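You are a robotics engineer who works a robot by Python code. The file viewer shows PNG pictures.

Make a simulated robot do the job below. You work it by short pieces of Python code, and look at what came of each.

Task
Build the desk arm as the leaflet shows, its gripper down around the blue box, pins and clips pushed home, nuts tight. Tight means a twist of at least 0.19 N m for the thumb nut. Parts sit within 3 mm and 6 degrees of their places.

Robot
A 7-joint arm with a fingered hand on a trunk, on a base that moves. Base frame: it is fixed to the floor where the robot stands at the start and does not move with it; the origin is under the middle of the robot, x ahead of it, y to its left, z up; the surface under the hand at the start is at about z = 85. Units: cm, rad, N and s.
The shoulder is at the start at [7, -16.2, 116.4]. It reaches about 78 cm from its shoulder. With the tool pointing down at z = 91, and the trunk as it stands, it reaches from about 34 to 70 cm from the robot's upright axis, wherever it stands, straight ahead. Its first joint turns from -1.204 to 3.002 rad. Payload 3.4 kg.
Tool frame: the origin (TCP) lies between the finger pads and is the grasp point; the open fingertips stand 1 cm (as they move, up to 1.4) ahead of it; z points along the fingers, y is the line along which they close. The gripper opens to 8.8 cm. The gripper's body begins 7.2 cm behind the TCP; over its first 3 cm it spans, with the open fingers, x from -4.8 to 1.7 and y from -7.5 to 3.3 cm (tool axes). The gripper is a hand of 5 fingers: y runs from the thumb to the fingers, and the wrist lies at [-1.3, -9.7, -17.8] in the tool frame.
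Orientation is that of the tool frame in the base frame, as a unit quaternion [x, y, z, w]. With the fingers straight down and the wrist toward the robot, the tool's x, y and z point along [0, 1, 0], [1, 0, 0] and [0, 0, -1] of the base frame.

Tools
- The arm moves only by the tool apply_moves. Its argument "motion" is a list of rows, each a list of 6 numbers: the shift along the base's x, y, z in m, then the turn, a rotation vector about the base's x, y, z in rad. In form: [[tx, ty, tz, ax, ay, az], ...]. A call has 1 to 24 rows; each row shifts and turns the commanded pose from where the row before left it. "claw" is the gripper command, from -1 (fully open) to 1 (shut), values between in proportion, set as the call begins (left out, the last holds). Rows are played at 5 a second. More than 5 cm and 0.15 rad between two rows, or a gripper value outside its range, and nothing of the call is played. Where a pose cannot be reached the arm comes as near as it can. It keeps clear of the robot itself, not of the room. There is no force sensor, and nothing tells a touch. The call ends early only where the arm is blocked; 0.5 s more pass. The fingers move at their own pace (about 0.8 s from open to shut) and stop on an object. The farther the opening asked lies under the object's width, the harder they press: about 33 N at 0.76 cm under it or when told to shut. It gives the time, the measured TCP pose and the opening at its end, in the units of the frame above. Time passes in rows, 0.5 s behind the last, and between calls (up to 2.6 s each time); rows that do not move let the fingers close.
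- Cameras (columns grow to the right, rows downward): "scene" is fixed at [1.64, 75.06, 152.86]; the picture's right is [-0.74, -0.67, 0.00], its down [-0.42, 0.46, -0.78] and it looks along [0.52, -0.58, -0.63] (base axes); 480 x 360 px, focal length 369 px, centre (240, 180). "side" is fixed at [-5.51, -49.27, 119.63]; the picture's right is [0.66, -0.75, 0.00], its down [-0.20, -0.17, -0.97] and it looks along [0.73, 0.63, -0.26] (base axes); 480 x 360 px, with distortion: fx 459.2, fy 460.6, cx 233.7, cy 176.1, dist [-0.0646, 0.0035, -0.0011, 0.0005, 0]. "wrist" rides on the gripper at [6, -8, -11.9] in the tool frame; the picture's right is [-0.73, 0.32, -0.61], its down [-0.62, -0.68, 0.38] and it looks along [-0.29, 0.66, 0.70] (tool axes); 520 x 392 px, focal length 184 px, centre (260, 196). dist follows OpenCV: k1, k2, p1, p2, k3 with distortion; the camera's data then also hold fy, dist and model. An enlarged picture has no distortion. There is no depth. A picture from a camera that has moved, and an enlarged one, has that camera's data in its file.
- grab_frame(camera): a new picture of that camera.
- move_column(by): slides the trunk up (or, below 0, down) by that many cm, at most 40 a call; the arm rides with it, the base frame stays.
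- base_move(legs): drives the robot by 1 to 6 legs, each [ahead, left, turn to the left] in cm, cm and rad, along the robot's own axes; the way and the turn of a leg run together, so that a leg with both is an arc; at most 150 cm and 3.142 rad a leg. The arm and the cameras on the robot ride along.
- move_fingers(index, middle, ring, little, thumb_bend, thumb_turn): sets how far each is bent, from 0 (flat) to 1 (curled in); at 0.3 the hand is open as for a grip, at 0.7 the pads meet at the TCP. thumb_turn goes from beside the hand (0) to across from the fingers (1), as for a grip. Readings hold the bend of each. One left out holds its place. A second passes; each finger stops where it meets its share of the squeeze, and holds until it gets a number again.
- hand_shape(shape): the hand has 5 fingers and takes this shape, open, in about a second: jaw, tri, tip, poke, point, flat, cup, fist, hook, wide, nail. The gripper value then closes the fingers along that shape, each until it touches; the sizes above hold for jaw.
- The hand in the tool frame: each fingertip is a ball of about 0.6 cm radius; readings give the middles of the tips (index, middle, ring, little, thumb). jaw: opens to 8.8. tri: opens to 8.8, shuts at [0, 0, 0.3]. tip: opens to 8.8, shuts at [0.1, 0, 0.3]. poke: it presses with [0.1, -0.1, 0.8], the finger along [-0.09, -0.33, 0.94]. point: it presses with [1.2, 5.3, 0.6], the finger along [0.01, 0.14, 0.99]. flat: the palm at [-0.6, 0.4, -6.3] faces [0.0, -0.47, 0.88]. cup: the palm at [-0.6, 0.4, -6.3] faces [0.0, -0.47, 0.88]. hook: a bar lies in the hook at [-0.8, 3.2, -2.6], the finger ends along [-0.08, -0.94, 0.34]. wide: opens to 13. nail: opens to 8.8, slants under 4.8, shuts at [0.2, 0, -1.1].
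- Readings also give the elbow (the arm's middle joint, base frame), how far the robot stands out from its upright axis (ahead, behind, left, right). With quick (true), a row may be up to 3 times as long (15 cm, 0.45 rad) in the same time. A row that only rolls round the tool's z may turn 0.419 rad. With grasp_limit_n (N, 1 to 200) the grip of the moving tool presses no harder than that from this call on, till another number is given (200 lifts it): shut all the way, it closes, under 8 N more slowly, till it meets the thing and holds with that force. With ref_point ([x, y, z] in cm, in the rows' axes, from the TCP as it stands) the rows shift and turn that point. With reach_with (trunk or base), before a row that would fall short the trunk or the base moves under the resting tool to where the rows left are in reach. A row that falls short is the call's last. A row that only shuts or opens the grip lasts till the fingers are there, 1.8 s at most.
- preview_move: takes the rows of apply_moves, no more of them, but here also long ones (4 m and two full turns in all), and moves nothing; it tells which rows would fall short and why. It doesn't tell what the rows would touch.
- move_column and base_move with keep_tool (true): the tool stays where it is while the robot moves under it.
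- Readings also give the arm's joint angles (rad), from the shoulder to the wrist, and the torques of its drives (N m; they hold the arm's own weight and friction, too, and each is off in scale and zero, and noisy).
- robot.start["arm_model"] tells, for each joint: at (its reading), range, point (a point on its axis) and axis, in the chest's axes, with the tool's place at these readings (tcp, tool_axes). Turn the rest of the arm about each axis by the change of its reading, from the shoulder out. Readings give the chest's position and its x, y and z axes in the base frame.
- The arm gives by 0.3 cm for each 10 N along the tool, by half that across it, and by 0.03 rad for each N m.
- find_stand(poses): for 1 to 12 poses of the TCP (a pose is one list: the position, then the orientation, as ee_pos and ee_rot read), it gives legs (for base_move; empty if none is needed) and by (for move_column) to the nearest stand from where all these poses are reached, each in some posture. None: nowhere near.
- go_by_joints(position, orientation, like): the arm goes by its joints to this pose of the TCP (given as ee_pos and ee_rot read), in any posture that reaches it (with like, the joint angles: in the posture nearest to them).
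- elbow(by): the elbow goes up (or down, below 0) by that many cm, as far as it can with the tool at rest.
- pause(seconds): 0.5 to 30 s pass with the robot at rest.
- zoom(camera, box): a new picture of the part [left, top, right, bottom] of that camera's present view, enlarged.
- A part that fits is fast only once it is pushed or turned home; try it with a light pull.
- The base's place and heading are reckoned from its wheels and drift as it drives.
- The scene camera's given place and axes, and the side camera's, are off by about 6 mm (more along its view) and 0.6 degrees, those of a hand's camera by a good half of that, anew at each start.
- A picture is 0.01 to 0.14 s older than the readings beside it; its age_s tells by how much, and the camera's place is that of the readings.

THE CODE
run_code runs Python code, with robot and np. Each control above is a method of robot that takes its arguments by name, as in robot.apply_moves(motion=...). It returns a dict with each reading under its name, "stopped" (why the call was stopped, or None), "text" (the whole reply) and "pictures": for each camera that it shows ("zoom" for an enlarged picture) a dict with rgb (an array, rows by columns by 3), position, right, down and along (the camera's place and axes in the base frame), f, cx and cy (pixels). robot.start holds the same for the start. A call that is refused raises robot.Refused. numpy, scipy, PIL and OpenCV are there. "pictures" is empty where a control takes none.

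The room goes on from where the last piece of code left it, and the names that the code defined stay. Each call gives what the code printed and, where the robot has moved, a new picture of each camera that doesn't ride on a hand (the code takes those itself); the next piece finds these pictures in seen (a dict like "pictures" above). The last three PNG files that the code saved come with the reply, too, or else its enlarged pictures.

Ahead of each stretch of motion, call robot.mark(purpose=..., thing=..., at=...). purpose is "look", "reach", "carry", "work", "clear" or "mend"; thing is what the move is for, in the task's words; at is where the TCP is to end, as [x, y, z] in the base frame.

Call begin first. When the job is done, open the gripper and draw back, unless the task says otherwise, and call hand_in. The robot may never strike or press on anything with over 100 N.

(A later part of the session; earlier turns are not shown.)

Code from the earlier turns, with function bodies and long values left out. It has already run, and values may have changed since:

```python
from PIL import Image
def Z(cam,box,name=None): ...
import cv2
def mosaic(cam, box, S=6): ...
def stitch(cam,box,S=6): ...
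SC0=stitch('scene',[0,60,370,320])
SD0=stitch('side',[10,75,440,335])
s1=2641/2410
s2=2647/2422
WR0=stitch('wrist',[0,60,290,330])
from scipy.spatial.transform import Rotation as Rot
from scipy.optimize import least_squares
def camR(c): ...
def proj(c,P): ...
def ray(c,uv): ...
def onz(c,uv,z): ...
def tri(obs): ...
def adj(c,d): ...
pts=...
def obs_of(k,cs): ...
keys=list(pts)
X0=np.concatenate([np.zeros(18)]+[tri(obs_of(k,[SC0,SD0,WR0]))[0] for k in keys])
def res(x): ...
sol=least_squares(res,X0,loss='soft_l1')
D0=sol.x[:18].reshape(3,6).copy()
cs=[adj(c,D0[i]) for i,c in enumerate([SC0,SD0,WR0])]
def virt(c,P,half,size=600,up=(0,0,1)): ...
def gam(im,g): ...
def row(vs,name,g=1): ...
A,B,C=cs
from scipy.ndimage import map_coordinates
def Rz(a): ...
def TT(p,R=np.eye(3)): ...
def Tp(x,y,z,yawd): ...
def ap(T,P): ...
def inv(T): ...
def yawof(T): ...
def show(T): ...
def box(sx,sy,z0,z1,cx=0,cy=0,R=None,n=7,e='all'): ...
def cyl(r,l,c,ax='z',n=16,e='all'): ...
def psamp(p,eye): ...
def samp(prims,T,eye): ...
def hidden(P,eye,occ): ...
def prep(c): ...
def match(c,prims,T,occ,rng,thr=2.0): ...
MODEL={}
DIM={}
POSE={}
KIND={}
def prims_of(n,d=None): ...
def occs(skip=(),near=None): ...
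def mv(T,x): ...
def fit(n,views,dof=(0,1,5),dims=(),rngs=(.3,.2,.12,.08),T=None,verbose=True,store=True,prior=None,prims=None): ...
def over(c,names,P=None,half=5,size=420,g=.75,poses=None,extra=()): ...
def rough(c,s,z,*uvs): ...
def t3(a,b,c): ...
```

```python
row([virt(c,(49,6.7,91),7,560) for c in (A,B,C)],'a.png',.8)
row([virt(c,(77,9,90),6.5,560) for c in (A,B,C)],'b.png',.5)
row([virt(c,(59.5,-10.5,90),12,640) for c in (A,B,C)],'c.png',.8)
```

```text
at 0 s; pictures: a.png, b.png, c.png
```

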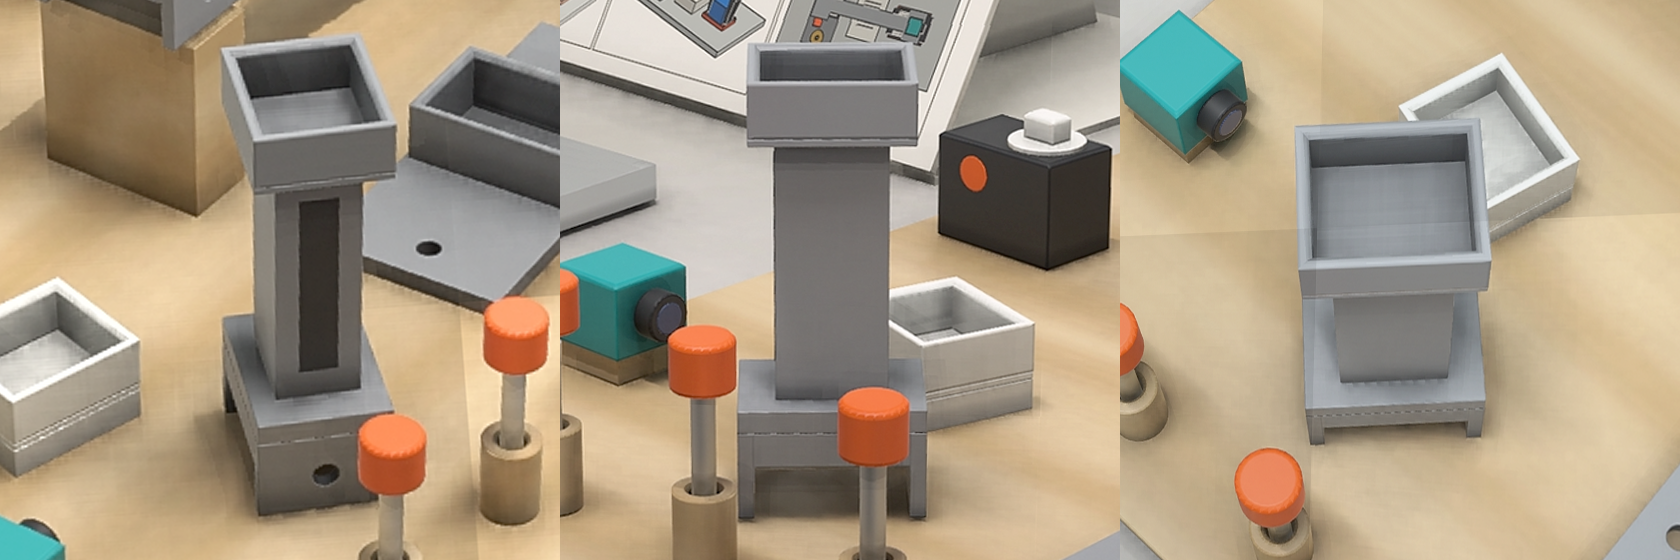

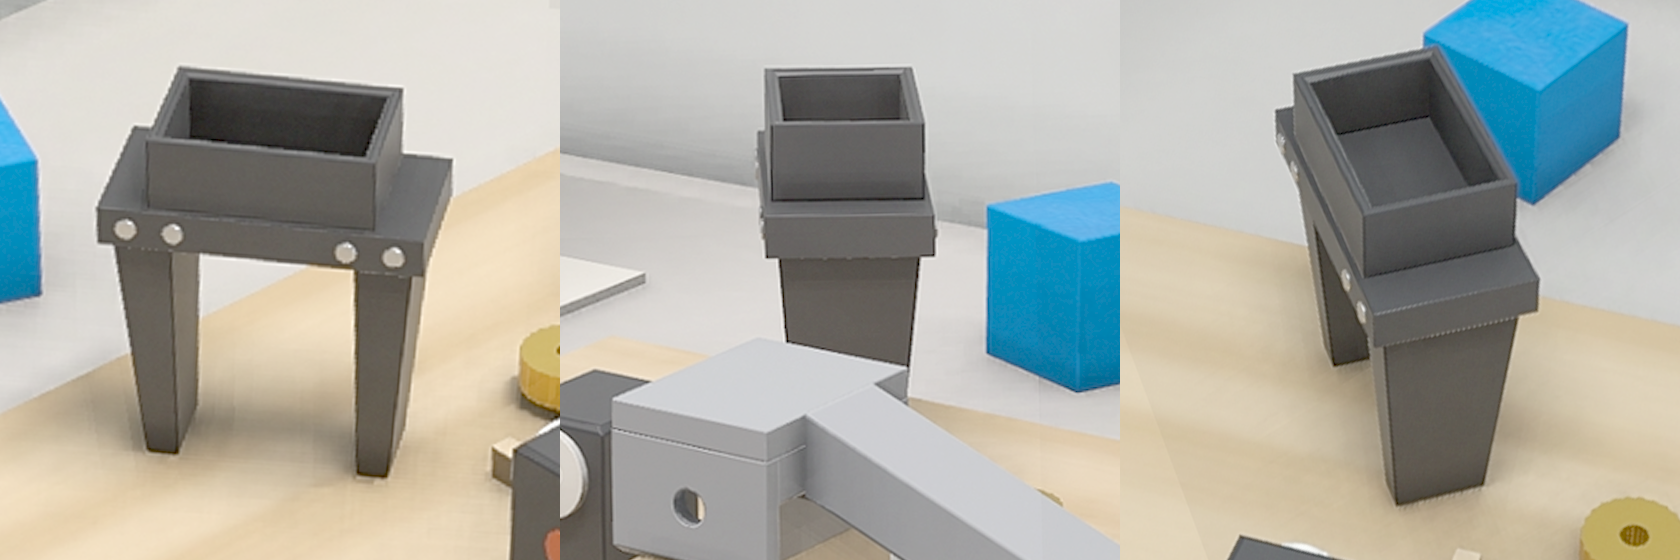

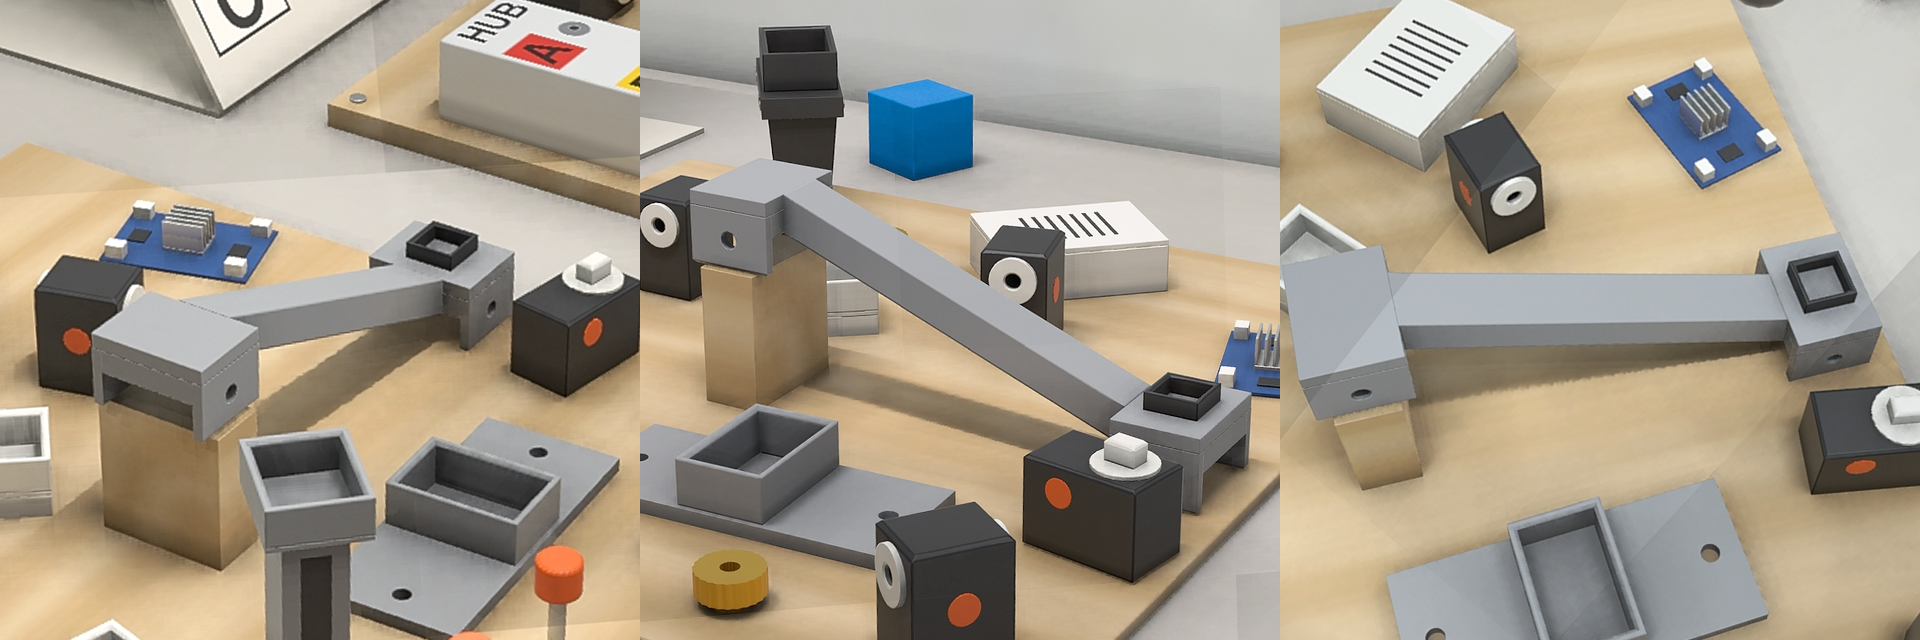

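```python
Zb=85.36
def Rx(a): return Rot.from_rotvec([a,0,0]).as_matrix()
def Ry(a): return Rot.from_rotvec([0,a,0]).as_matrix()
MODEL['plate']=lambda sx,sy,t,gy,gsx,gsy,gh,oy,osx,osy,oh,sty,stx,sth,gx,ox:[box(sx,sy,-t,0,n=21,e='nobot'),box(gsx,gsy,0,gh,gx,gy,n=11),box(osx,osy,0,oh,ox,oy,n=11),cyl(.3,sth,(stx,sty,sth/2),n=8),cyl(.3,sth,(-stx,sty,sth/2),n=8)]
DIM['plate']=dict(sx=17,sy=31,t=1.0,gy=0,gsx=7.1,gsy=5.0,gh=.8,oy=-8.3,osx=4.65,osy=6.55,oh=.8,sty=8.1,stx=5.2,sth=1.6,gx=0,ox=0)
MODEL['board']=lambda sx,sy:[box(sx,sy,-.35,0,n=31,e='top')];DIM['board']=dict(sx=41.8,sy=41.9)
MODEL['foot']=lambda sx,sy,t,kx,ky,h,hx,hr:[box(sx,sy,0,t,n=11,e='nobot'),box(kx,ky,t,h,n=9),cyl(hr,.02,(hx,0,t),e='top'),cyl(hr,.02,(-hx,0,t),e='top')]
DIM['foot']=dict(sx=12.8,sy=5.5,t=.5,kx=3.4,ky=5.2,h=2.4,hx=5.2,hr=.36)
MODEL['pcb']=lambda sx,sy,t,hx,hy,hh:[box(sx,sy,0,t,n=11,e='top'),box(hx,hy,t,hh,e='none')]+[box(.7,.6,t,t+.6,a*(sx/2-.55),b*(sy/2-.45),e='none') for a in(-1,1) for b in(-1,1)]
DIM['pcb']=dict(sx=6.4,sy=4.4,t=.16,hx=1.7,hy=1.7,hh=1.7)
MODEL['cover']=lambda sx,sy,h:[box(sx,sy,0,h,n=11)];DIM['cover']=dict(sx=7.7,sy=5.6,h=2.45)
MODEL['H']=lambda sx,sy,h,hy,r,kx,ky,kh:[box(sx,sy,0,h,n=9),cyl(r,.15,(0,hy,h+.075),e='top'),box(kx,ky,h+.15,h+kh,0,hy,n=3,e='nobot')]
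DIM['H']=dict(sx=2.6,sy=4.5,h=3.55,hy=1.0,r=1.05,kx=.8,ky=1.1,kh=.8)
MODEL['V']=lambda sx,sy,h,wz,r,wt:[box(sx,sy,0,h,n=9),cyl(r,sx+2*wt,(0,0,wz),'x'),cyl(.36,sx+2*wt+.01,(0,0,wz),'x',n=12)]
DIM['V']=dict(sx=3.3,sy=2.6,h=4.6,wz=3.5,r=.95,wt=.2)
MODEL['br']=lambda sx,sy,h:[box(sx,sy,0,h,n=9)];DIM['br']=dict(sx=4.1,sy=3.45,h=2.45)
MODEL['upper']=lambda bx,by,bh,cx,cy,z1,h,kx,ky,hz:[box(bx,by,0,bh,n=9,e='nobot'),box(cx,cy,bh,z1,n=9,e='z'),box(kx,ky,z1,h,n=9),cyl(.36,bx+.01,(0,0,hz),'x',n=12)]
DIM['upper']=dict(bx=4.8,by=3.3,bh=3.0,cx=2.8,cy=2.2,z1=9.85,h=11.5,kx=4.1,ky=3.45,hz=.9)
MODEL['grip']=lambda bx,by,z0,z1,kx,ky,h,fx,fy,ft:[box(bx,by,z0,z1,n=9),box(kx,ky,z1,h,n=9)]+[box(fx,ft,0,.5,0,s*fy,n=3,e='notop') for s in(-1,1)]+[box(fx+.5,ft+.3,.5,z0,0,s*(fy+.1),e='none') for s in(-1,1)]
DIM['grip']=dict(bx=3.6,by=7.4,z0=6.2,z1=7.2,kx=3.35,ky=5.3,h=8.95,fx=2.2,fy=2.5,ft=.7)
MODEL['blue']=lambda sx,sy,h:[box(sx,sy,0,h,n=11)];DIM['blue']=dict(sx=3.9,sy=3.9,h=3.9)
MODEL['cam']=lambda sx,sy,z0,h,lr,ll:[box(sx,sy,z0,h,n=9),cyl(lr,ll,(0,-sy/2-ll/2,(z0+h)/2),'y')]
DIM['cam']=dict(sx=2.6,sy=2.5,z0=0,h=2.6,lr=.7,ll=.7)
def m_fore(bx,by,bh,L,dz,w,t,kx,ky,kh,hz):
    ang=np.arctan2(dz,L-by);ln=np.hypot(dz,L-by)
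    return [box(bx,by,dz,dz+bh,0,L/2,n=9,e='nobot'),box(bx,by,0,bh,0,-L/2,n=9,e='nobot'),box(w,ln,dz/2+bh-t*1.06+ t*.03,dz/2+bh-t*.03,0,0,Rx(ang),n=15,e='y'),box(kx,ky,bh,bh+kh,0,-L/2,n=5),
            cyl(.36,bx+.01,(0,L/2,dz+hz),'x',n=12),cyl(.36,bx+.01,(0,-L/2,hz),'x',n=12)]
MODEL['fore']=m_fore;DIM['fore']=dict(bx=4.8,by=3.3,bh=3.0,L=18.0,dz=6.05,w=2.2,t=1.6,kx=2.1,ky=2.1,kh=.6,hz=.9)
MODEL['nut']=lambda r,h,z0:[cyl(r,h-z0,(0,0,(h+z0)/2),n=24,e='top'),cyl(.33,.01,(0,0,h),e='top')];DIM['nut']=dict(r=1.2,h=1.4,z0=.3)
# pin: origin at head's top, shaft along -z
MODEL['pin']=lambda r,hh,L,sr:[cyl(r,hh,(0,0,-hh/2),n=20),cyl(sr,L,(0,0,-hh-L/2),n=4)];DIM['pin']=dict(r=.8,hh=1.4,L=4.6,sr=.3)
MODEL['blk']=lambda sx,sy,h:[box(sx,sy,0,h)];DIM['blk']=dict(sx=4.8,sy=2.2,h=6.05)
init={'board':('board',61.7,-1.5,Zb,1.2),'plate':('plate',51.7,42.6,86.2,4.4),'foot':('foot',50.75,-7.4,Zb,-86),'pcb':('pcb',71.7,-18.4,Zb,17),'cover':('cover',76.65,-5.9,Zb,-46),
'HA':('H',65.6,15.75,Zb,180),'HB':('H',53.35,-19.65,Zb,173),'V1':('V',66.7,8.18,Zb,-1),'V2':('V',68.5,-8.0,Zb,12),'V3':('V',44.54,-18.87,Zb,-34.5),
'br1':('br',55.06,8.97,Zb,78),'br2':('br',66.8,0,Zb,40),'upper':('upper',49.4,7.1,Zb,-43.6),'grip':('grip',77.2,8.9,Zb,-50),'blue':('blue',89.5,9.5,85,-20),
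'cam':('cam',49.68,17.7,86.7,-3),'fore':('fore',59.45,-10.6,Zb,1),'n1':('nut',44.16,-10.97,Zb,0),'n2':('nut',74.02,2.39,Zb,0),
'p1':('pin',42.9,10.8,91.55,0),'p2':('pin',43.02,5.19,91.55,0),'p3':('pin',43.11,-.41,91.55,0),'blk':('blk',59.3,-1.6,Zb,1)}
for n,(k,*p) in init.items(): KIND[n]=k;POSE[n]=Tp(*p)
V3v=[A,B,C]
fit('plate',V3v,dof=(0,1,2,5),dims=['sx','sy','gy','gsx','gsy','gh','oy','osx','osy','oh','sty','stx','gx','ox'])
fit('board',V3v,dof=(0,1,2,5),dims=['sx','sy'])
for n in ['foot','pcb','cover','HA','HB','V1','V2','V3','br1','br2','upper','grip','blue','cam','fore','n1','n2','blk']:
    dm=[q for q in DIM[KIND[n]]]
    if n=='pcb': dm=['sx','sy']
    if n=='cam': dm=['sx','sy','z0','h','lr','ll']
    if n[0]=='n': dm=['r','h']
    fit(n,V3v,dims=dm,dof=(0,1) if n[0]=='n' else (0,1,5))
for n in ['p1','p2','p3']: fit(n,V3v,dof=(0,1,2),dims=['r','hh','sr'])
def sheet(names,views,name,half=4,size=300):
    rows=[np.vstack([over(c,n,half=(half[n] if isinstance(half,dict) else half),size=size) for c in views]) for n in names]
    Image.fromarray(np.hstack(rows)).save(name)
sheet(['foot','upper','grip','fore'],V3v,'a.png',dict(foot=7,upper=7,grip=6,fore=12),420)
sheet(['pcb','cover','HA','HB','blue','cam'],V3v,'b.png',4.2,300)
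sheet(['V1','V2','V3','br1','br2','n1'],V3v,'c.png',3.6,300)
```

```text
plate [51.67 42.64 86.23] yaw 4.2 up(0.000 0.000) {'sx': 16.97, 'sy': 31.04, 'gy': -0.01, 'gsx': 7.11, 'gsy': 5.07, 'gh': 0.8, 'oy': -8.12, 'osx': 4.74, 'osy': 6.51, 'oh': 0.8, 'sty': 8.12, 'stx': 5.21, 'gx': 0.01, 'ox': 0.0} n [390, 389, 32] med 0.010
board [61.72 -1.47 85.37] yaw 1.1 up(0.000 0.000) {'sx': 41.97, 'sy': 42.01} n [101, 95, 103] med 0.011
foot [50.72 -7.45 85.36] yaw -86.1 up(0.000 0.000) {'sx': 12.79, 'sy': 5.58, 't': 0.67, 'kx': 3.47, 'ky': 5.27, 'h': 2.48, 'hx': 5.2, 'hr': 0.35} n [161, 167, 179] med 0.010
pcb [71.54 -18.39 85.36] yaw 17.3 up(0.000 0.000) {'sx': 6.47, 'sy': 4.43} n [35, 34, 38] med 0.009
cover [76.58 -6.01 85.36] yaw -45.1 up(0.000 0.000) {'sx': 7.68, 'sy': 5.69, 'h': 2.46} n [99, 67, 97] med 0.008
HA [65.79 15.87 85.36] yaw -179.4 up(0.000 0.000) {'sx': 2.76, 'sy': 4.57, 'h': 3.4, 'hy': 0.89, 'r': 1.21, 'kx': 0.79, 'ky': 1.21, 'kh': 0.94} n [112, 110, 116] med 0.017
HB [53.60 -19.61 85.36] yaw 171.5 up(0.000 0.000) {'sx': 2.74, 'sy': 4.59, 'h': 3.41, 'hy': 0.92, 'r': 1.2, 'kx': 0.78, 'ky': 1.24, 'kh': 0.96} n [110, 107, 118] med 0.020
V1 [66.82 8.14 85.36] yaw 1.3 up(0.000 0.000) {'sx': 3.32, 'sy': 2.81, 'h': 4.54, 'wz': 3.47, 'r': 1.0, 'wt': 0.25} n [112, 78, 112] med 0.018
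V2 [68.64 -8.13 85.36] yaw 15.8 up(0.000 0.000) {'sx': 3.32, 'sy': 2.79, 'h': 4.53, 'wz': 3.47, 'r': 1.01, 'wt': 0.25} n [64, 78, 112] med 0.016
V3 [44.53 -18.89 85.36] yaw -35.3 up(0.000 0.000) {'sx': 3.39, 'sy': 2.79, 'h': 4.6, 'wz': 3.51, 'r': 0.99, 'wt': 0.19} n [110, 112, 114] med 0.015
br1 [55.05 9.05 85.36] yaw 74.8 up(0.000 0.000) {'sx': 4.06, 'sy': 3.5, 'h': 2.57} n [81, 43, 37] med 0.016
br2 [66.78 0.06 85.36] yaw 39.8 up(0.000 0.000) {'sx': 4.07, 'sy': 3.25, 'h': 2.53} n [81, 17, 36] med 0.014
upper [49.36 7.04 85.36] yaw -45.2 up(0.000 0.000) {'bx': 5.11, 'by': 3.45, 'bh': 2.93, 'cx': 2.43, 'cy': 2.29, 'z1': 9.77, 'h': 11.44, 'kx': 3.94, 'ky': 3.71, 'hz': 1.02} n [85, 96, 69] med 0.022
grip [77.13 9.01 85.36] yaw -52.5 up(0.000 0.000) {'bx': 3.78, 'by': 7.58, 'z0': 6.25, 'z1': 7.22, 'kx': 3.49, 'ky': 5.27, 'h': 9.03, 'fx': 2.04, 'fy': 2.51, 'ft': 0.74} n [174, 149, 159] med 0.012
blue [89.25 9.65 85.00] yaw -21.2 up(0.000 0.000) {'sx': 3.95, 'sy': 3.98, 'h': 3.71} n [91, 87, 79] med 0.016
cam [49.67 17.63 86.70] yaw 1.5 up(0.000 0.000) {'sx': 2.54, 'sy': 2.53, 'z0': -0.16, 'h': 2.58, 'lr': 0.55, 'll': 0.7} n [81, 61, 30] med 0.015
fore [59.68 -10.57 85.36] yaw 1.1 up(0.000 0.000) {'bx': 4.69, 'by': 3.48, 'bh': 3.04, 'L': 18.02, 'dz': 5.63, 'w': 2.24, 't': 1.47, 'kx': 2.06, 'ky': 2.06, 'kh': 0.72, 'hz': 0.91} n [218, 202, 229] med 0.014
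n1 [44.16 -11.01 85.36] yaw 0.0 up(0.000 0.000) {'r': 1.21, 'h': 1.39} n [40, 40, 40] med 0.007
n2 [74.06 2.36 85.36] yaw 0.0 up(0.000 0.000) {'r': 1.19, 'h': 1.31} n [40, 5, 40] med 0.007
blk [59.50 -1.56 85.36] yaw 1.0 up(0.000 0.000) {'sx': 5.14, 'sy': 2.37, 'h': 5.94} n [25, 39, 31] med 0.013
p1 [42.88 10.77 91.52] yaw 0.0 up(0.000 0.000) {'r': 0.79, 'hh': 1.19, 'sr': 0.31} n [51, 51, 46] med 0.008
p2 [42.99 5.17 91.52] yaw 0.0 up(0.000 0.000) {'r': 0.79, 'hh': 1.2, 'sr': 0.3} n [51, 51, 47] med 0.010
p3 [43.10 -0.43 91.53] yaw 0.0 up(0.000 0.000) {'r': 0.79, 'hh': 1.2, 'sr': 0.3} n [52, 49, 41] med 0.010
at 0 s; pictures: a.png, b.png, c.png
```

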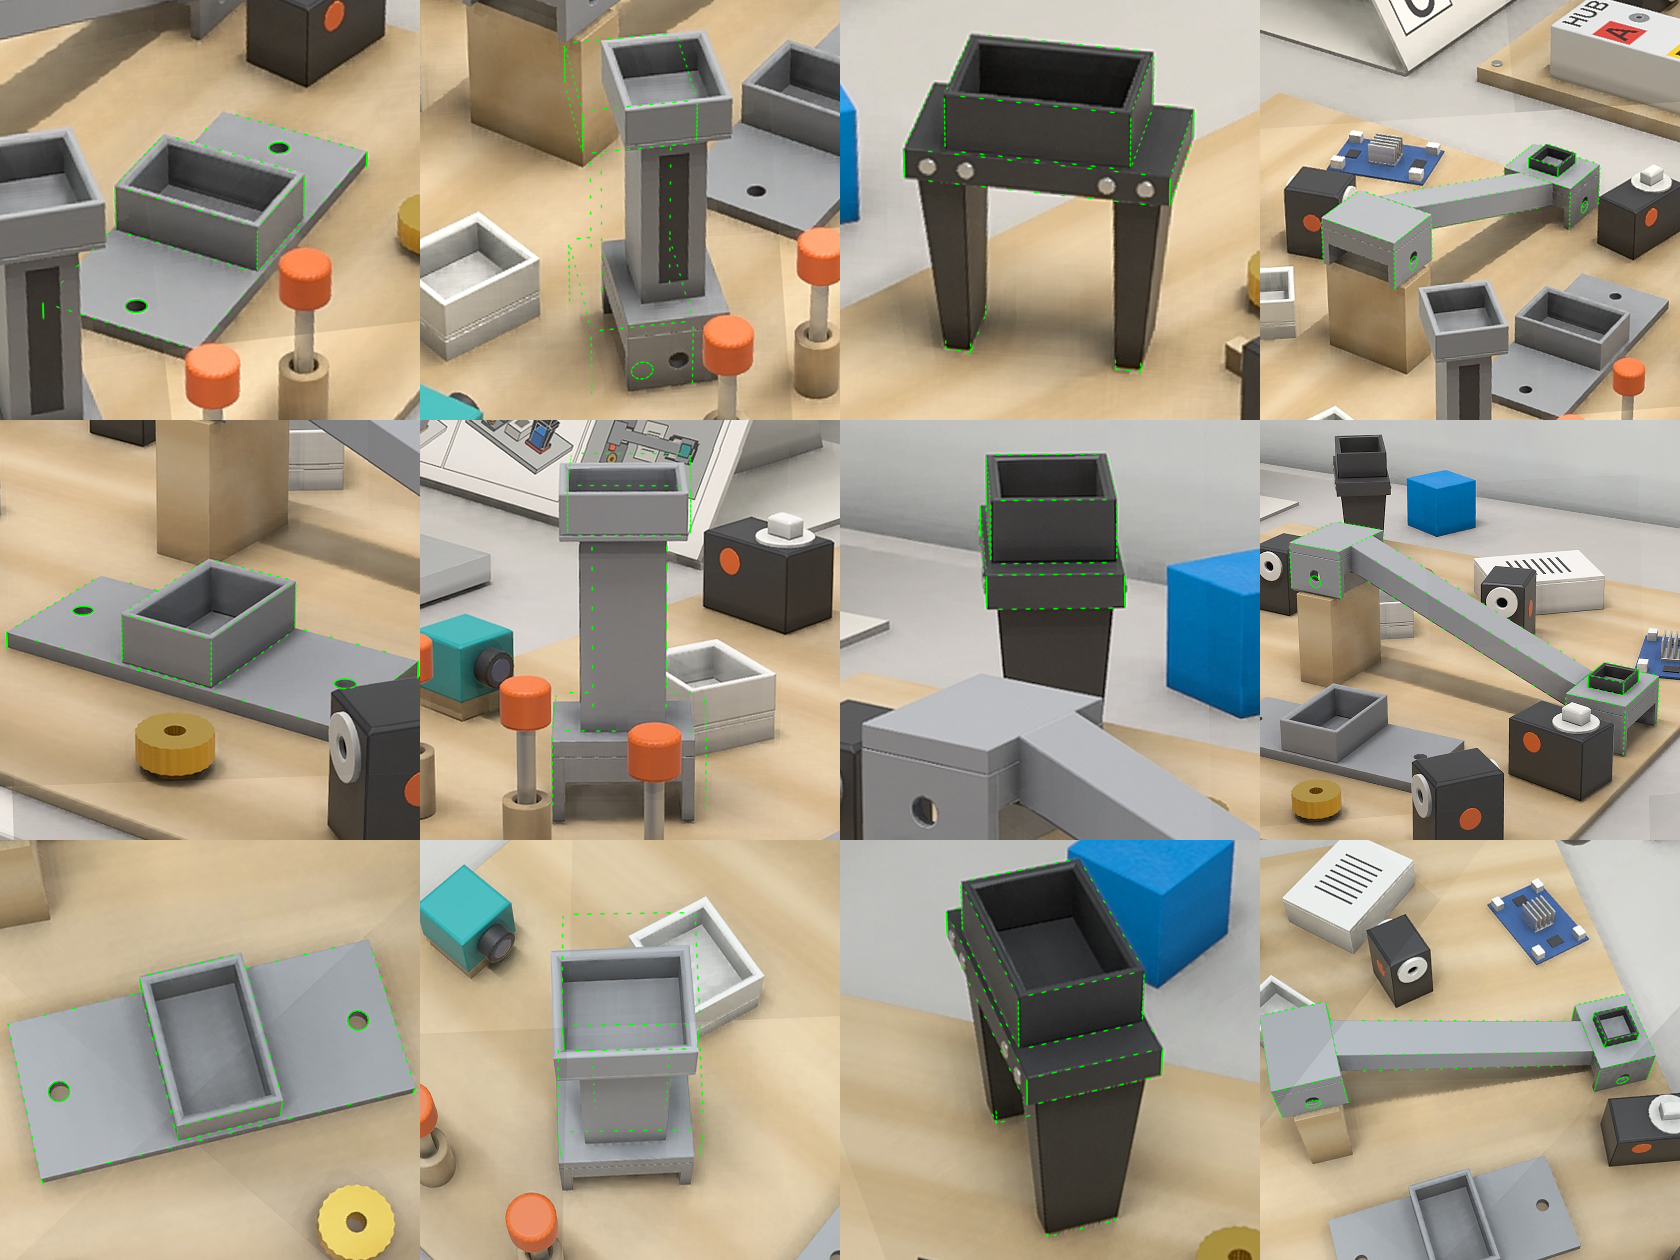

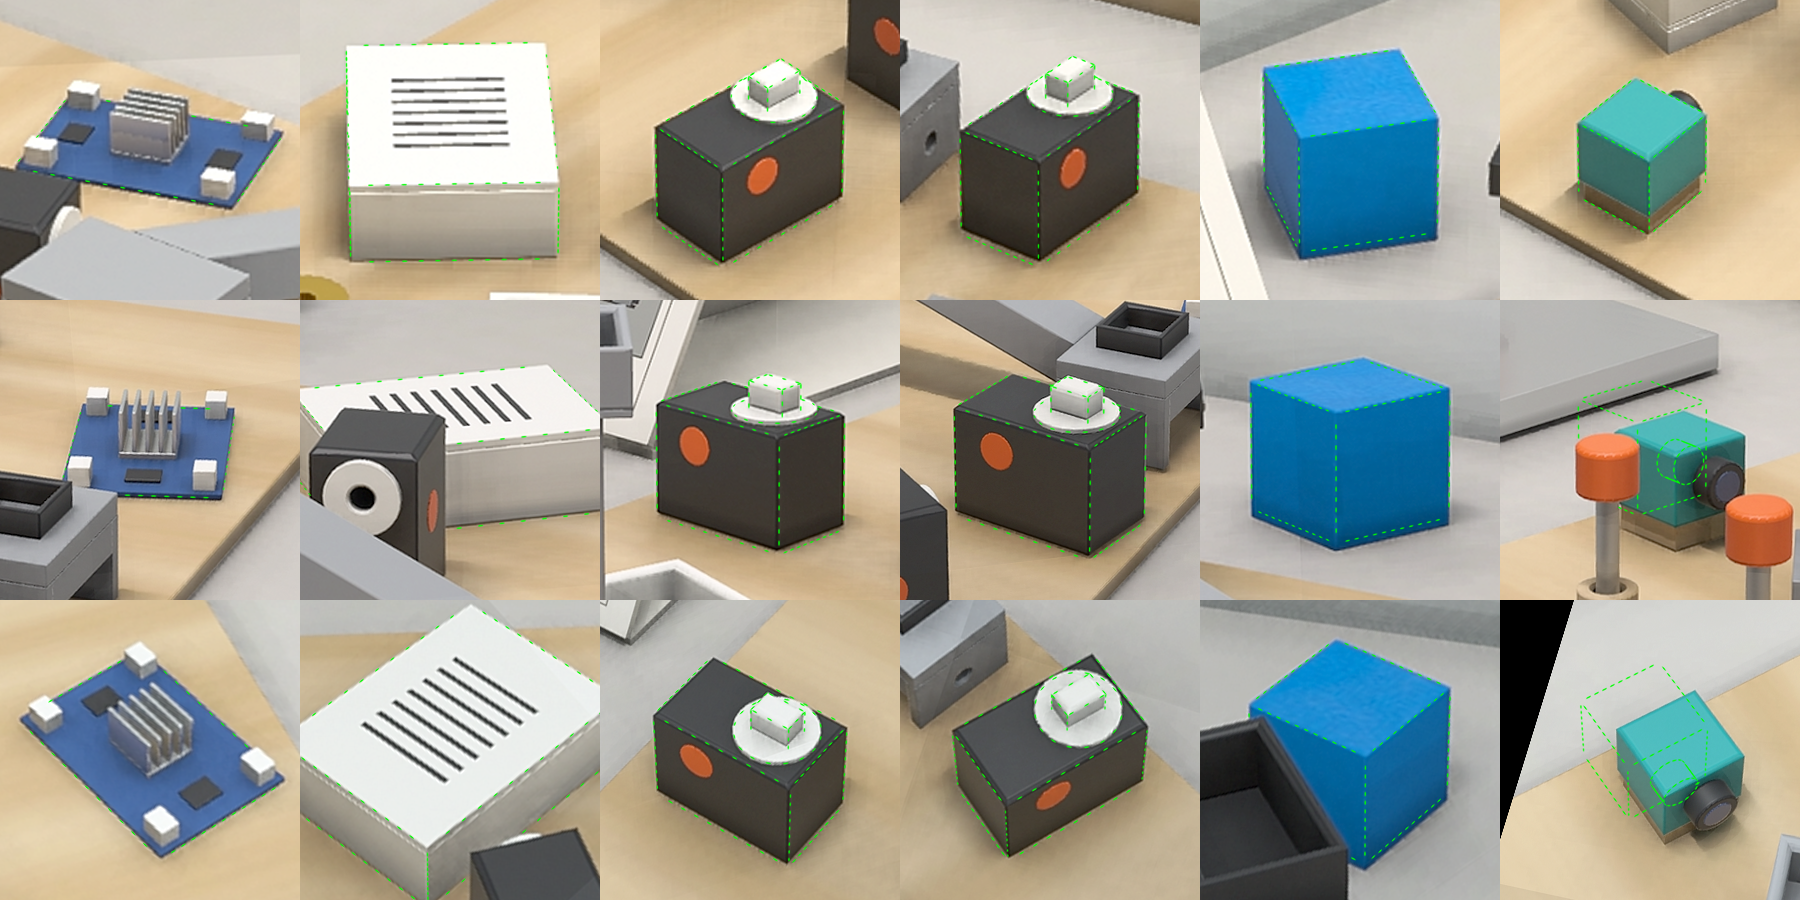

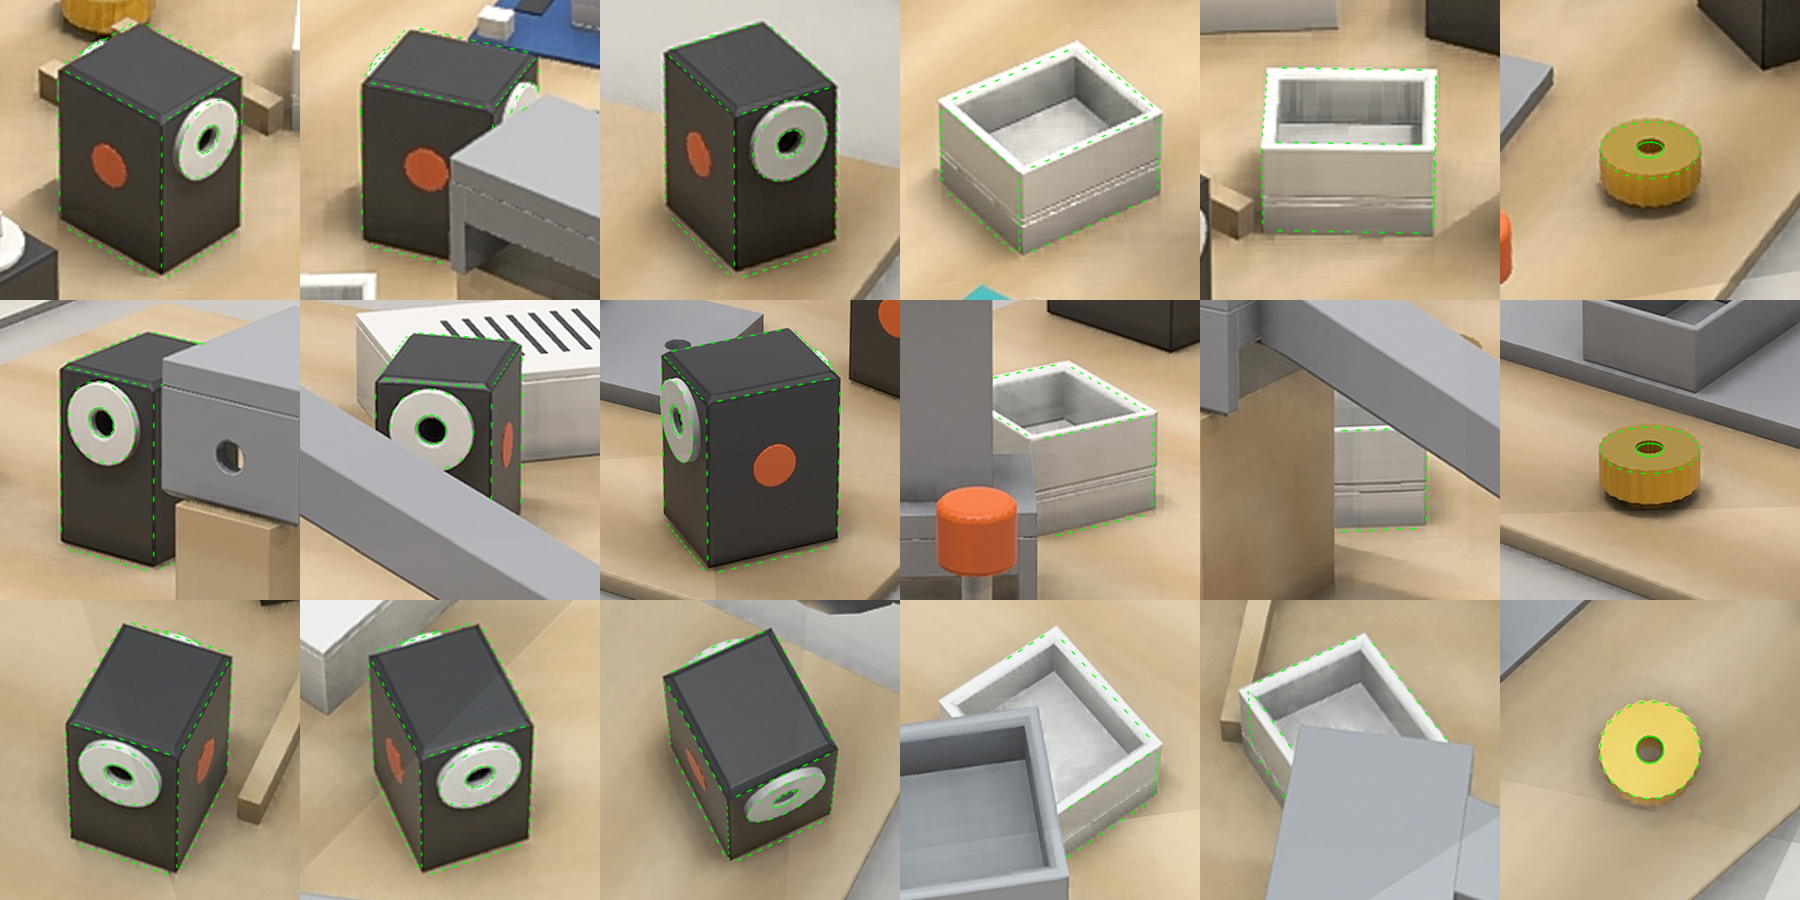

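```python
MODEL['H']=lambda sx,sy,h,hy,r,kx,ky,kh,b:[box(sx,sy,b,h-b,n=9),box(sx-2*b,sy-2*b,0,h,n=9,e='top'),cyl(r,.15,(0,hy,h+.075),e='top'),box(kx,ky,h+.15,h+kh,0,hy,n=3,e='nobot')]
DIM['H']=dict(sx=2.8,sy=4.6,h=3.5,hy=.9,r=1.2,kx=.8,ky=1.2,kh=.85,b=.13)
MODEL['V']=lambda sx,sy,h,wz,r,wt,b:[box(sx,sy,b,h-b,n=9),box(sx-2*b,sy-2*b,0,h,n=9,e='top'),cyl(r,sx+2*wt,(0,0,wz),'x'),cyl(.36,sx+2*wt+.01,(0,0,wz),'x',n=12)]
DIM['V']=dict(sx=3.4,sy=2.8,h=4.65,wz=3.5,r=1.0,wt=.2,b=.13)
DIM['br']=dict(sx=4.07,sy=3.48,h=2.55)
DIM['upper']=dict(bx=4.7,by=3.48,bh=3.0,cx=2.8,cy=2.2,z1=9.8,h=11.5,kx=4.07,ky=3.48,hz=.95)
POSE['upper']=Tp(48.4,6.4,Zb,-43.6)
DIM['cam']=dict(sx=2.6,sy=2.6,z0=0,h=2.2,lr=.7,ll=.6);POSE['cam']=Tp(50.35,17.0,86.1,-1)
DIM['fore'].update(dz=5.95,hz=.95)
DIM['blue'].update(h=3.95);POSE['blue'][2,3]=84.8
fit('upper',V3v,rngs=(.5,.4,.3,.2));fit('upper',V3v,dims=list(DIM['upper']))
fit('cam',V3v,rngs=(.4,.3,.2));fit('cam',V3v,dims=list(DIM['cam']))
fit('fore',V3v,dims=list(DIM['fore']),rngs=(.2,.12,.08))
def ba(views,sig,names,freez=(),dimfree={},rg=.1,iters=2,verbose=True):
    """joint refinement: camera deltas, part x,y,yaw, levels, dims"""
    tot=np.zeros((len(views),6));views=list(views)
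    for it in range(iters):
        M={(i,n):match(c,prims_of(n),POSE[n],occs((n,)),rg) for i,c in enumerate(views) for n in names}
        M={k:m for k,m in M.items() if len(m[0])>4}
        dk=[(k,q) for k in dimfree for q in dimfree[k]]
        nv=len(views);N=6*nv+4*len(names)+len(dk)+1
        def unpack(x):
            vs=[adj(c,x[6*i:6*i+6]) for i,c in enumerate(views)];dd={k:dict(v) for k,v in DIM.items()};o=6*nv+4*len(names)
            for j,(k,q) in enumerate(dk): dd[k][q]+=x[o+j]
            Ts={}
            for j,n in enumerate(names):
                a=x[6*nv+4*j:6*nv+4*j+4];Ts[n]=mv(POSE[n],np.array([a[0],a[1],x[-1]+(a[3] if n in freez else 0),0,0,a[2]]))
            return vs,dd,Ts
        def f(x):
            vs,dd,Ts=unpack(x);r=[];pr={k:MODEL[k](**dd[k]) for k in set(KIND[n] for n in names)}
            for (i,n),(idx,uv,nn,sc) in M.items():
                e=((proj(vs[i],samp(pr[KIND[n]],Ts[n],vs[i]['position'])[0][idx])-uv)*nn).sum(1)/sc/.03
                r.append(np.sign(e)*np.sqrt(np.log1p(e*e)))
            r.append((x[:6*nv].reshape(-1,6)+tot+sig[1]).ravel()/sig[0].ravel()*3);r.append(x[6*nv:]*.5)
            return np.concatenate(r)
        s=least_squares(f,np.zeros(N),max_nfev=6,x_scale=np.r_[np.tile([1,1,1,.01,.01,.01],nv),np.ones(N-6*nv)])
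        views,dd,Ts=unpack(s.x);DIM.update(dd);POSE.update(Ts);tot+=s.x[:6*nv].reshape(-1,6)
        if verbose: print('rms',np.sqrt(np.mean(s.fun**2)))
    return views,tot
import time;t0=time.time()
names=[n for n in POSE if n!='blk']
sg=np.array([[.4,.4,.7,.007,.007,.007]]*2+[[.22,.22,.35,.004,.004,.004]])
V3v,tot=ba(V3v,(sg,D0),names,freez=('plate','blue','p1','p2','p3'),dimfree={'H':list(DIM['H']),'V':list(DIM['V']),'br':['sx','sy','h'],'blue':['sx','sy','h'],'foot':list(DIM['foot']),'plate':['sx','sy','t','gh','oh','stx','sty','sth'],'board':['sx','sy'],'cover':['sx','sy','h'],'nut':['r','h']},iters=2)
print(time.time()-t0);print(tot+D0);A,B,C=V3v
for n in POSE: print(n,show(POSE[n]))
for k in DIM: print(k,{q:round(float(v),2) for q,v in DIM[k].items()})
sheet(['upper','cam','fore','blue'],V3v,'a.png',dict(upper=7,cam=3,fore=12,blue=4),420)
```

```text
upper [48.40 6.39 85.36] yaw -43.3 up(0.000 0.000) {} n [162, 138, 122] med 0.018
upper [48.39 6.39 85.36] yaw -43.3 up(0.000 0.000) {'bx': 4.68, 'by': 3.46, 'bh': 3.09, 'cx': 2.81, 'cy': 2.18, 'z1': 9.97, 'h': 11.55, 'kx': 4.07, 'ky': 3.48, 'hz': 1.31} n [163, 140, 122] med 0.010
cam [50.39 16.87 86.10] yaw 1.3 up(0.000 0.000) {} n [86, 99, 110] med 0.049
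cam [50.36 16.82 86.10] yaw 1.0 up(0.000 0.000) {'sx': 2.59, 'sy': 2.58, 'z0': 0.2, 'h': 2.29, 'lr': 0.69, 'll': 0.66} n [86, 102, 110] med 0.012
fore [59.68 -10.57 85.36] yaw 1.1 up(0.000 0.000) {'bx': 4.69, 'by': 3.48, 'bh': 3.04, 'L': 18.02, 'dz': 5.63, 'w': 2.24, 't': 1.47, 'kx': 2.06, 'ky': 2.06, 'kh': 0.73, 'hz': 1.24} n [224, 206, 233] med 0.013
rms 0.6299821304065911
rms 0.6117831020015299
108.20760297775269
[[ 0.598  0.227 -0.641 -0.006  0.009  0.002]
 [-0.068 -0.386  0.056 -0.     0.002  0.004]
 [-0.01  -0.094  0.468 -0.002  0.002 -0.   ]]
board [61.79 -1.42 85.46] yaw 1.1 up(0.000 0.000)
plate [51.74 42.71 86.33] yaw 4.2 up(0.000 0.000)
foot [50.78 -7.39 85.45] yaw -86.1 up(0.000 0.000)
pcb [71.60 -18.36 85.45] yaw 17.2 up(0.000 0.000)
cover [76.64 -5.98 85.45] yaw -45.2 up(0.000 0.000)
HA [65.87 15.93 85.45] yaw -179.6 up(0.000 0.000)
HB [53.65 -19.57 85.45] yaw 171.5 up(0.000 0.000)
V1 [66.87 8.18 85.45] yaw 1.5 up(0.000 0.000)
V2 [68.68 -8.09 85.45] yaw 15.8 up(0.000 0.000)
V3 [44.58 -18.85 85.45] yaw -35.3 up(0.000 0.000)
br1 [55.12 9.11 85.45] yaw 74.8 up(0.000 0.000)
br2 [66.76 0.20 85.45] yaw 39.9 up(0.000 0.000)
upper [48.45 6.45 85.45] yaw -43.3 up(0.000 0.000)
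grip [77.20 9.04 85.45] yaw -52.6 up(0.000 0.000)
blue [89.31 9.67 84.88] yaw -21.2 up(0.000 0.000)
cam [50.42 16.88 86.19] yaw 0.9 up(0.000 0.000)
fore [59.73 -10.53 85.45] yaw 1.1 up(0.000 0.000)
n1 [44.21 -10.95 85.45] yaw 1.4 up(0.000 0.000)
n2 [74.07 2.41 85.45] yaw 20.1 up(0.000 0.000)
p1 [42.94 10.84 91.59] yaw -3.0 up(0.000 0.000)
p2 [43.04 5.23 91.60] yaw 2.9 up(0.000 0.000)
p3 [43.15 -0.37 91.59] yaw -0.2 up(0.000 0.000)
blk [59.50 -1.56 85.36] yaw 1.0 up(0.000 0.000)
plate {'sx': 16.98, 'sy': 31.05, 't': 1.05, 'gy': -0.01, 'gsx': 7.11, 'gsy': 5.07, 'gh': 0.8, 'oy': -8.12, 'osx': 4.74, 'osy': 6.51, 'oh': 0.8, 'sty': 8.12, 'stx': 5.21, 'sth': 1.56, 'gx': 0.01, 'ox': 0.0}
board {'sx': 42.01, 'sy': 42.02}
foot {'sx': 12.8, 'sy': 5.59, 't': 0.66, 'kx': 3.48, 'ky': 5.29, 'h': 2.46, 'hx': 5.2, 'hr': 0.35}
pcb {'sx': 6.47, 'sy': 4.43, 't': 0.16, 'hx': 1.7, 'hy': 1.7, 'hh': 1.7}
cover {'sx': 7.69, 'sy': 5.69, 'h': 2.46}
H {'sx': 2.76, 'sy': 4.58, 'h': 3.49, 'hy': 0.9, 'r': 1.2, 'kx': 0.8, 'ky': 1.21, 'kh': 0.86, 'b': 0.11}
V {'sx': 3.39, 'sy': 2.79, 'h': 4.69, 'wz': 3.48, 'r': 1.0, 'wt': 0.21, 'b': 0.17}
br {'sx': 4.07, 'sy': 3.48, 'h': 2.56}
upper {'bx': 4.68, 'by': 3.46, 'bh': 3.09, 'cx': 2.81, 'cy': 2.18, 'z1': 9.97, 'h': 11.55, 'kx': 4.07, 'ky': 3.48, 'hz': 1.31}
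grip {'bx': 3.78, 'by': 7.58, 'z0': 6.25, 'z1': 7.22, 'kx': 3.49, 'ky': 5.27, 'h': 9.03, 'fx': 2.04, 'fy': 2.51, 'ft': 0.74}
blue {'sx': 3.96, 'sy': 3.97, 'h': 3.96}
cam {'sx': 2.59, 'sy': 2.58, 'z0': 0.2, 'h': 2.29, 'lr': 0.69, 'll': 0.66}
fore {'bx': 4.69, 'by': 3.48, 'bh': 3.04, 'L': 18.02, 'dz': 5.63, 'w': 2.24, 't': 1.47, 'kx': 2.06, 'ky': 2.06, 'kh': 0.73, 'hz': 1.24}
nut {'r': 1.2, 'h': 1.37, 'z0': 0.3}
pin {'r': 0.79, 'hh': 1.2, 'L': 4.6, 'sr': 0.3}
blk {'sx': 5.14, 'sy': 2.37, 'h': 5.94}
at 0 s; pictures: a.png
```

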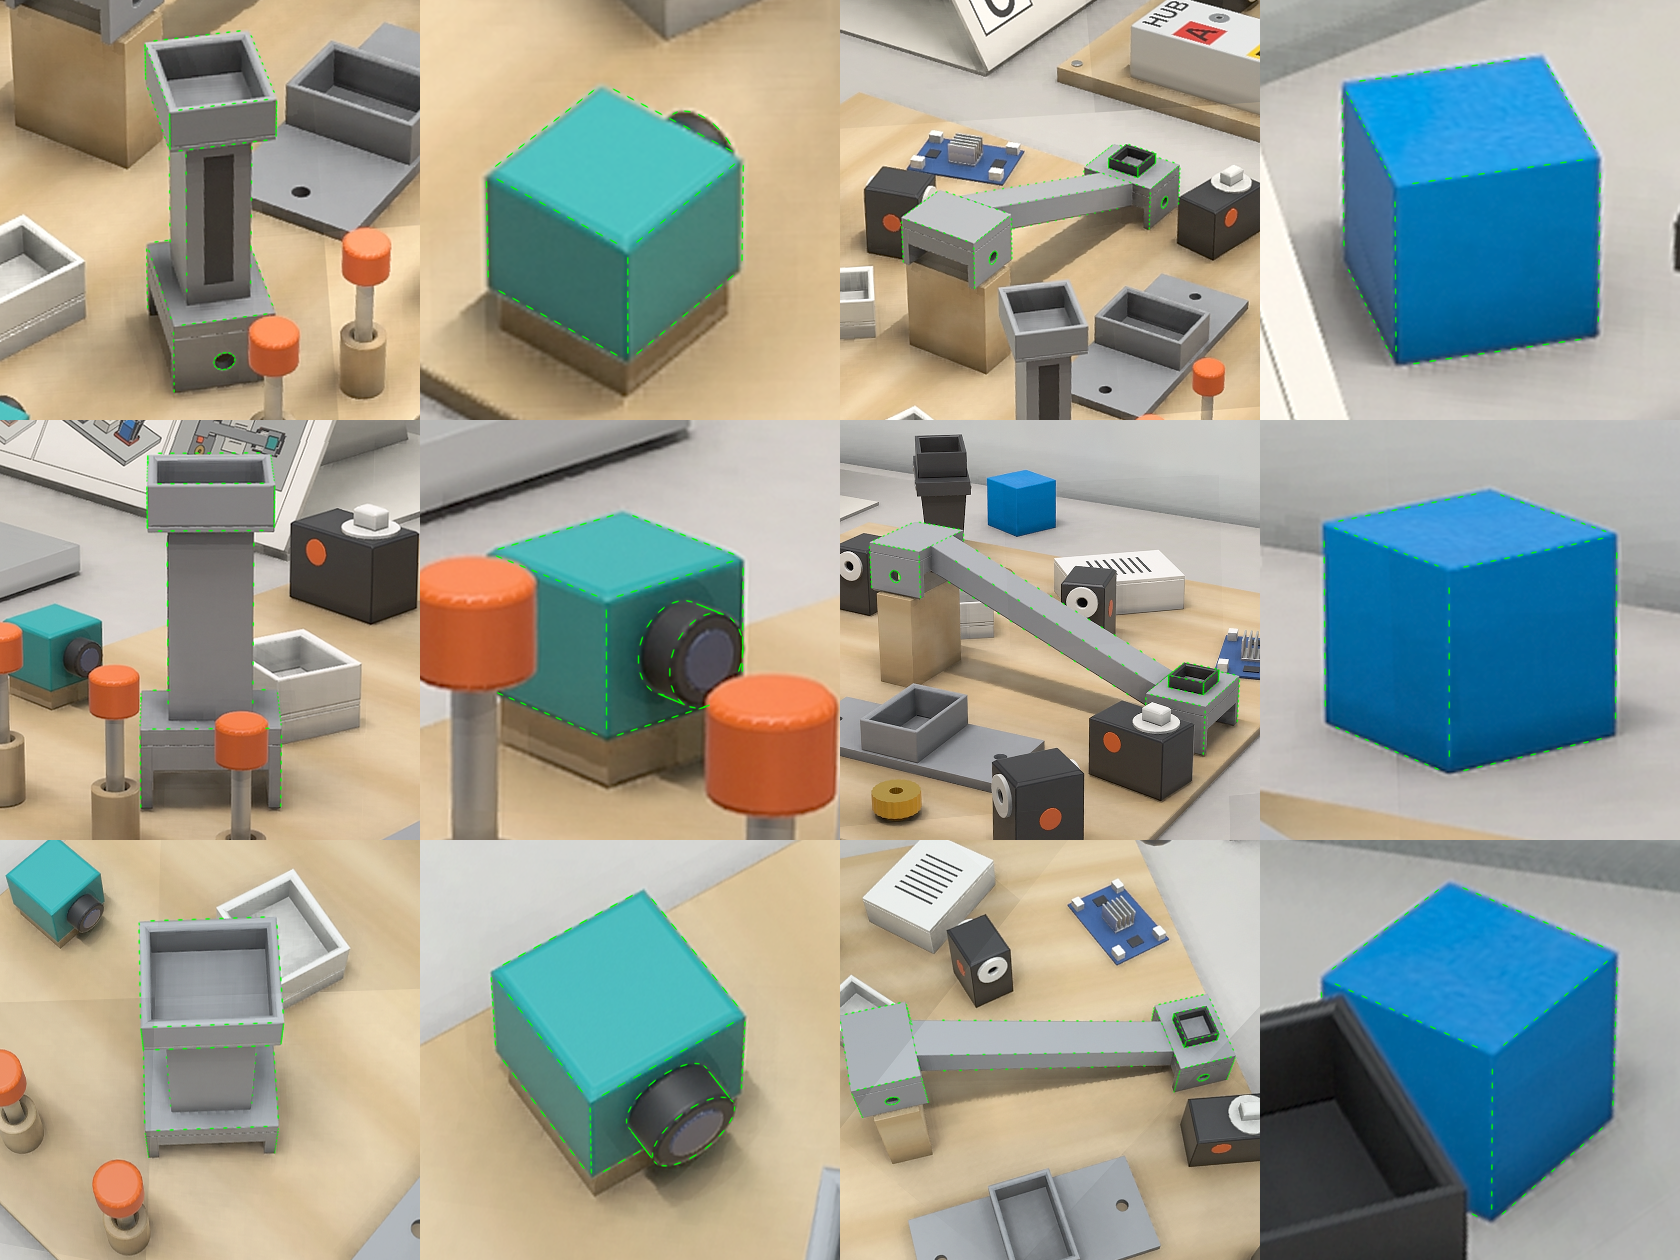

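```python
AM=robot.start['arm_model'];Q0=np.array(AM['at']);QR=np.array(AM['range']);PT=np.array(AM['point']);AX=np.array(AM['axis']);AX/=np.linalg.norm(AX,axis=1)[:,None]
u,s_,vt=np.linalg.svd(np.array(AM['tool_axes']).T);TOOL0=TT(AM['tcp'],u@vt)
def rodr(a,t):
    K=np.array([[0,-a[2],a[1]],[a[2],0,-a[0]],[-a[1],a[0],0]]);return np.eye(3)+np.sin(t)*K+(1-np.cos(t))*K@K
def fk(q,full=False):
    R=np.eye(3);p=np.zeros(3);ax=[];pt=[]
    for i in range(7):
        ax.append(R@AX[i]);pt.append(R@PT[i]+p);r=rodr(AX[i],q[i]-Q0[i]);p=R@(PT[i]-r@PT[i])+p;R=R@r
    T=TT(R@TOOL0[:3,3]+p,R@TOOL0[:3,:3])
    return (T,np.array(ax),np.array(pt)) if full else T
def rv(R): return Rot.from_matrix(R).as_rotvec()
def ik(Tc,q,it=60,marg=.06,mid=.0):
    q=q.copy();lo=QR[:,0]+marg;hi=QR[:,1]-marg
    for _ in range(it):
        T,ax,pt=fk(q,True);e=np.r_[(Tc[:3,3]-T[:3,3])/20,rv(Tc[:3,:3]@T[:3,:3].T)]
        if np.linalg.norm(e)<1e-3: return q,0.
        J=np.vstack([np.cross(ax,T[:3,3]-pt).T/20,ax.T]);act=np.ones(7)
        for _ in range(3):
            Ja=J*act;dq=Ja.T@np.linalg.solve(Ja@Ja.T+2e-3*np.eye(6),e)
            bad=((q<=lo+1e-6)&(dq<0))|((q>=hi-1e-6)&(dq>0))
            if not bad.any(): break
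            act[bad]=0
        dq*=min(1,.35/(abs(dq).max()+1e-9));q=np.clip(q+dq,lo,hi)
    return q,float(np.linalg.norm(e))
RD=np.array([[0,1,0],[1,0,0],[0,0,-1.]]).T
def Rt(yaw,pitch=0,roll=0):
    "tool down, yawed (deg); pitch>0 leans the fingers forward (away from the wrist side)"
    return Rz(np.radians(yaw))@Ry(-np.radians(pitch))@Rx(np.radians(roll))@RD
def chest(x,y,hd,z): return Tp(x,y,z,hd)
print(show(fk(Q0)))
# yaw range by position relative to the chest (z: TCP 88 with chest at zc)
def yawrange(P,zc):
    out=[]
    Tc=TT([P[0],P[1],P[2]-zc],Rt(0));best=None
    for y0 in (0,30,60,-30,90):
        q,e=ik(TT(Tc[:3,3],Rt(y0)),Q0,120)
        if e==0: best=(q,y0);break
    if not best: return None
    for sg_ in(-1,1):
        q,y=best
        while abs(y)<260:
            q2,e=ik(TT(Tc[:3,3],Rt(y+sg_*10)),q,40)
            if e>0: break
            q=q2;y+=sg_*10
        out.append(y)
    return tuple(out)
for zc in (116,128,140):
    print('chest z',zc)
    for x in (35,42,50,58,66,72):
        print(x,[yawrange((x,y,88),zc) for y in (30,15,0,-16,-30,-45)])
```

```text
[44.26 -10.50 -0.34] yaw 90.0 up(0.000 -0.002)
chest z 116
35 [(40, 120), (0, 180), (-20, 10), (50, 260), (0, 140), (-190, 90)]
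42 [(40, 100), (-20, 160), (-80, 180), (-70, 180), (-50, 130), (-80, 80)]
50 [None, (-30, 130), (-80, 140), (-90, 130), (-90, 100), (-100, 60)]
58 [None, (-20, 80), (-70, 110), (-80, 100), (-90, 80), (-100, 30)]
66 [None, None, (-40, 60), (-70, 60), (-80, 30), (-40, -20)]
72 [None, None, None, (-30, 10), None, None]
chest z 128
35 [(40, 100), (0, 180), (10, 260), (0, 260), (-40, 220), (-140, 110)]
42 [(60, 70), (-20, 150), (-60, 190), (-60, 220), (-100, 260), (-150, 80)]
50 [None, (-20, 110), (-80, 130), (-110, 130), (-120, 100), (-130, 40)]
58 [None, (-10, 60), (-70, 90), (-90, 80), (-100, 60), (-10, 10)]
66 [None, None, (-20, 30), (-50, 30), (-50, 10), None]
72 [None, None, None, None, None, None]
chest z 140
35 [None, (-10, 140), (-10, 260), (-30, 260), (-80, 40), (-170, 0)]
42 [None, (-20, 110), (-90, 150), (-80, 260), (-150, 110), (-130, 30)]
50 [None, (0, 60), (-70, 90), (-100, 90), (-110, 60), (-80, 0)]
58 [None, None, (-20, 40), (-60, 40), (-60, 10), None]
66 [None, None, None, None, None, None]
72 [None, None, None, None, None, None]
at 0 s; pictures: none, as the robot has not moved
```

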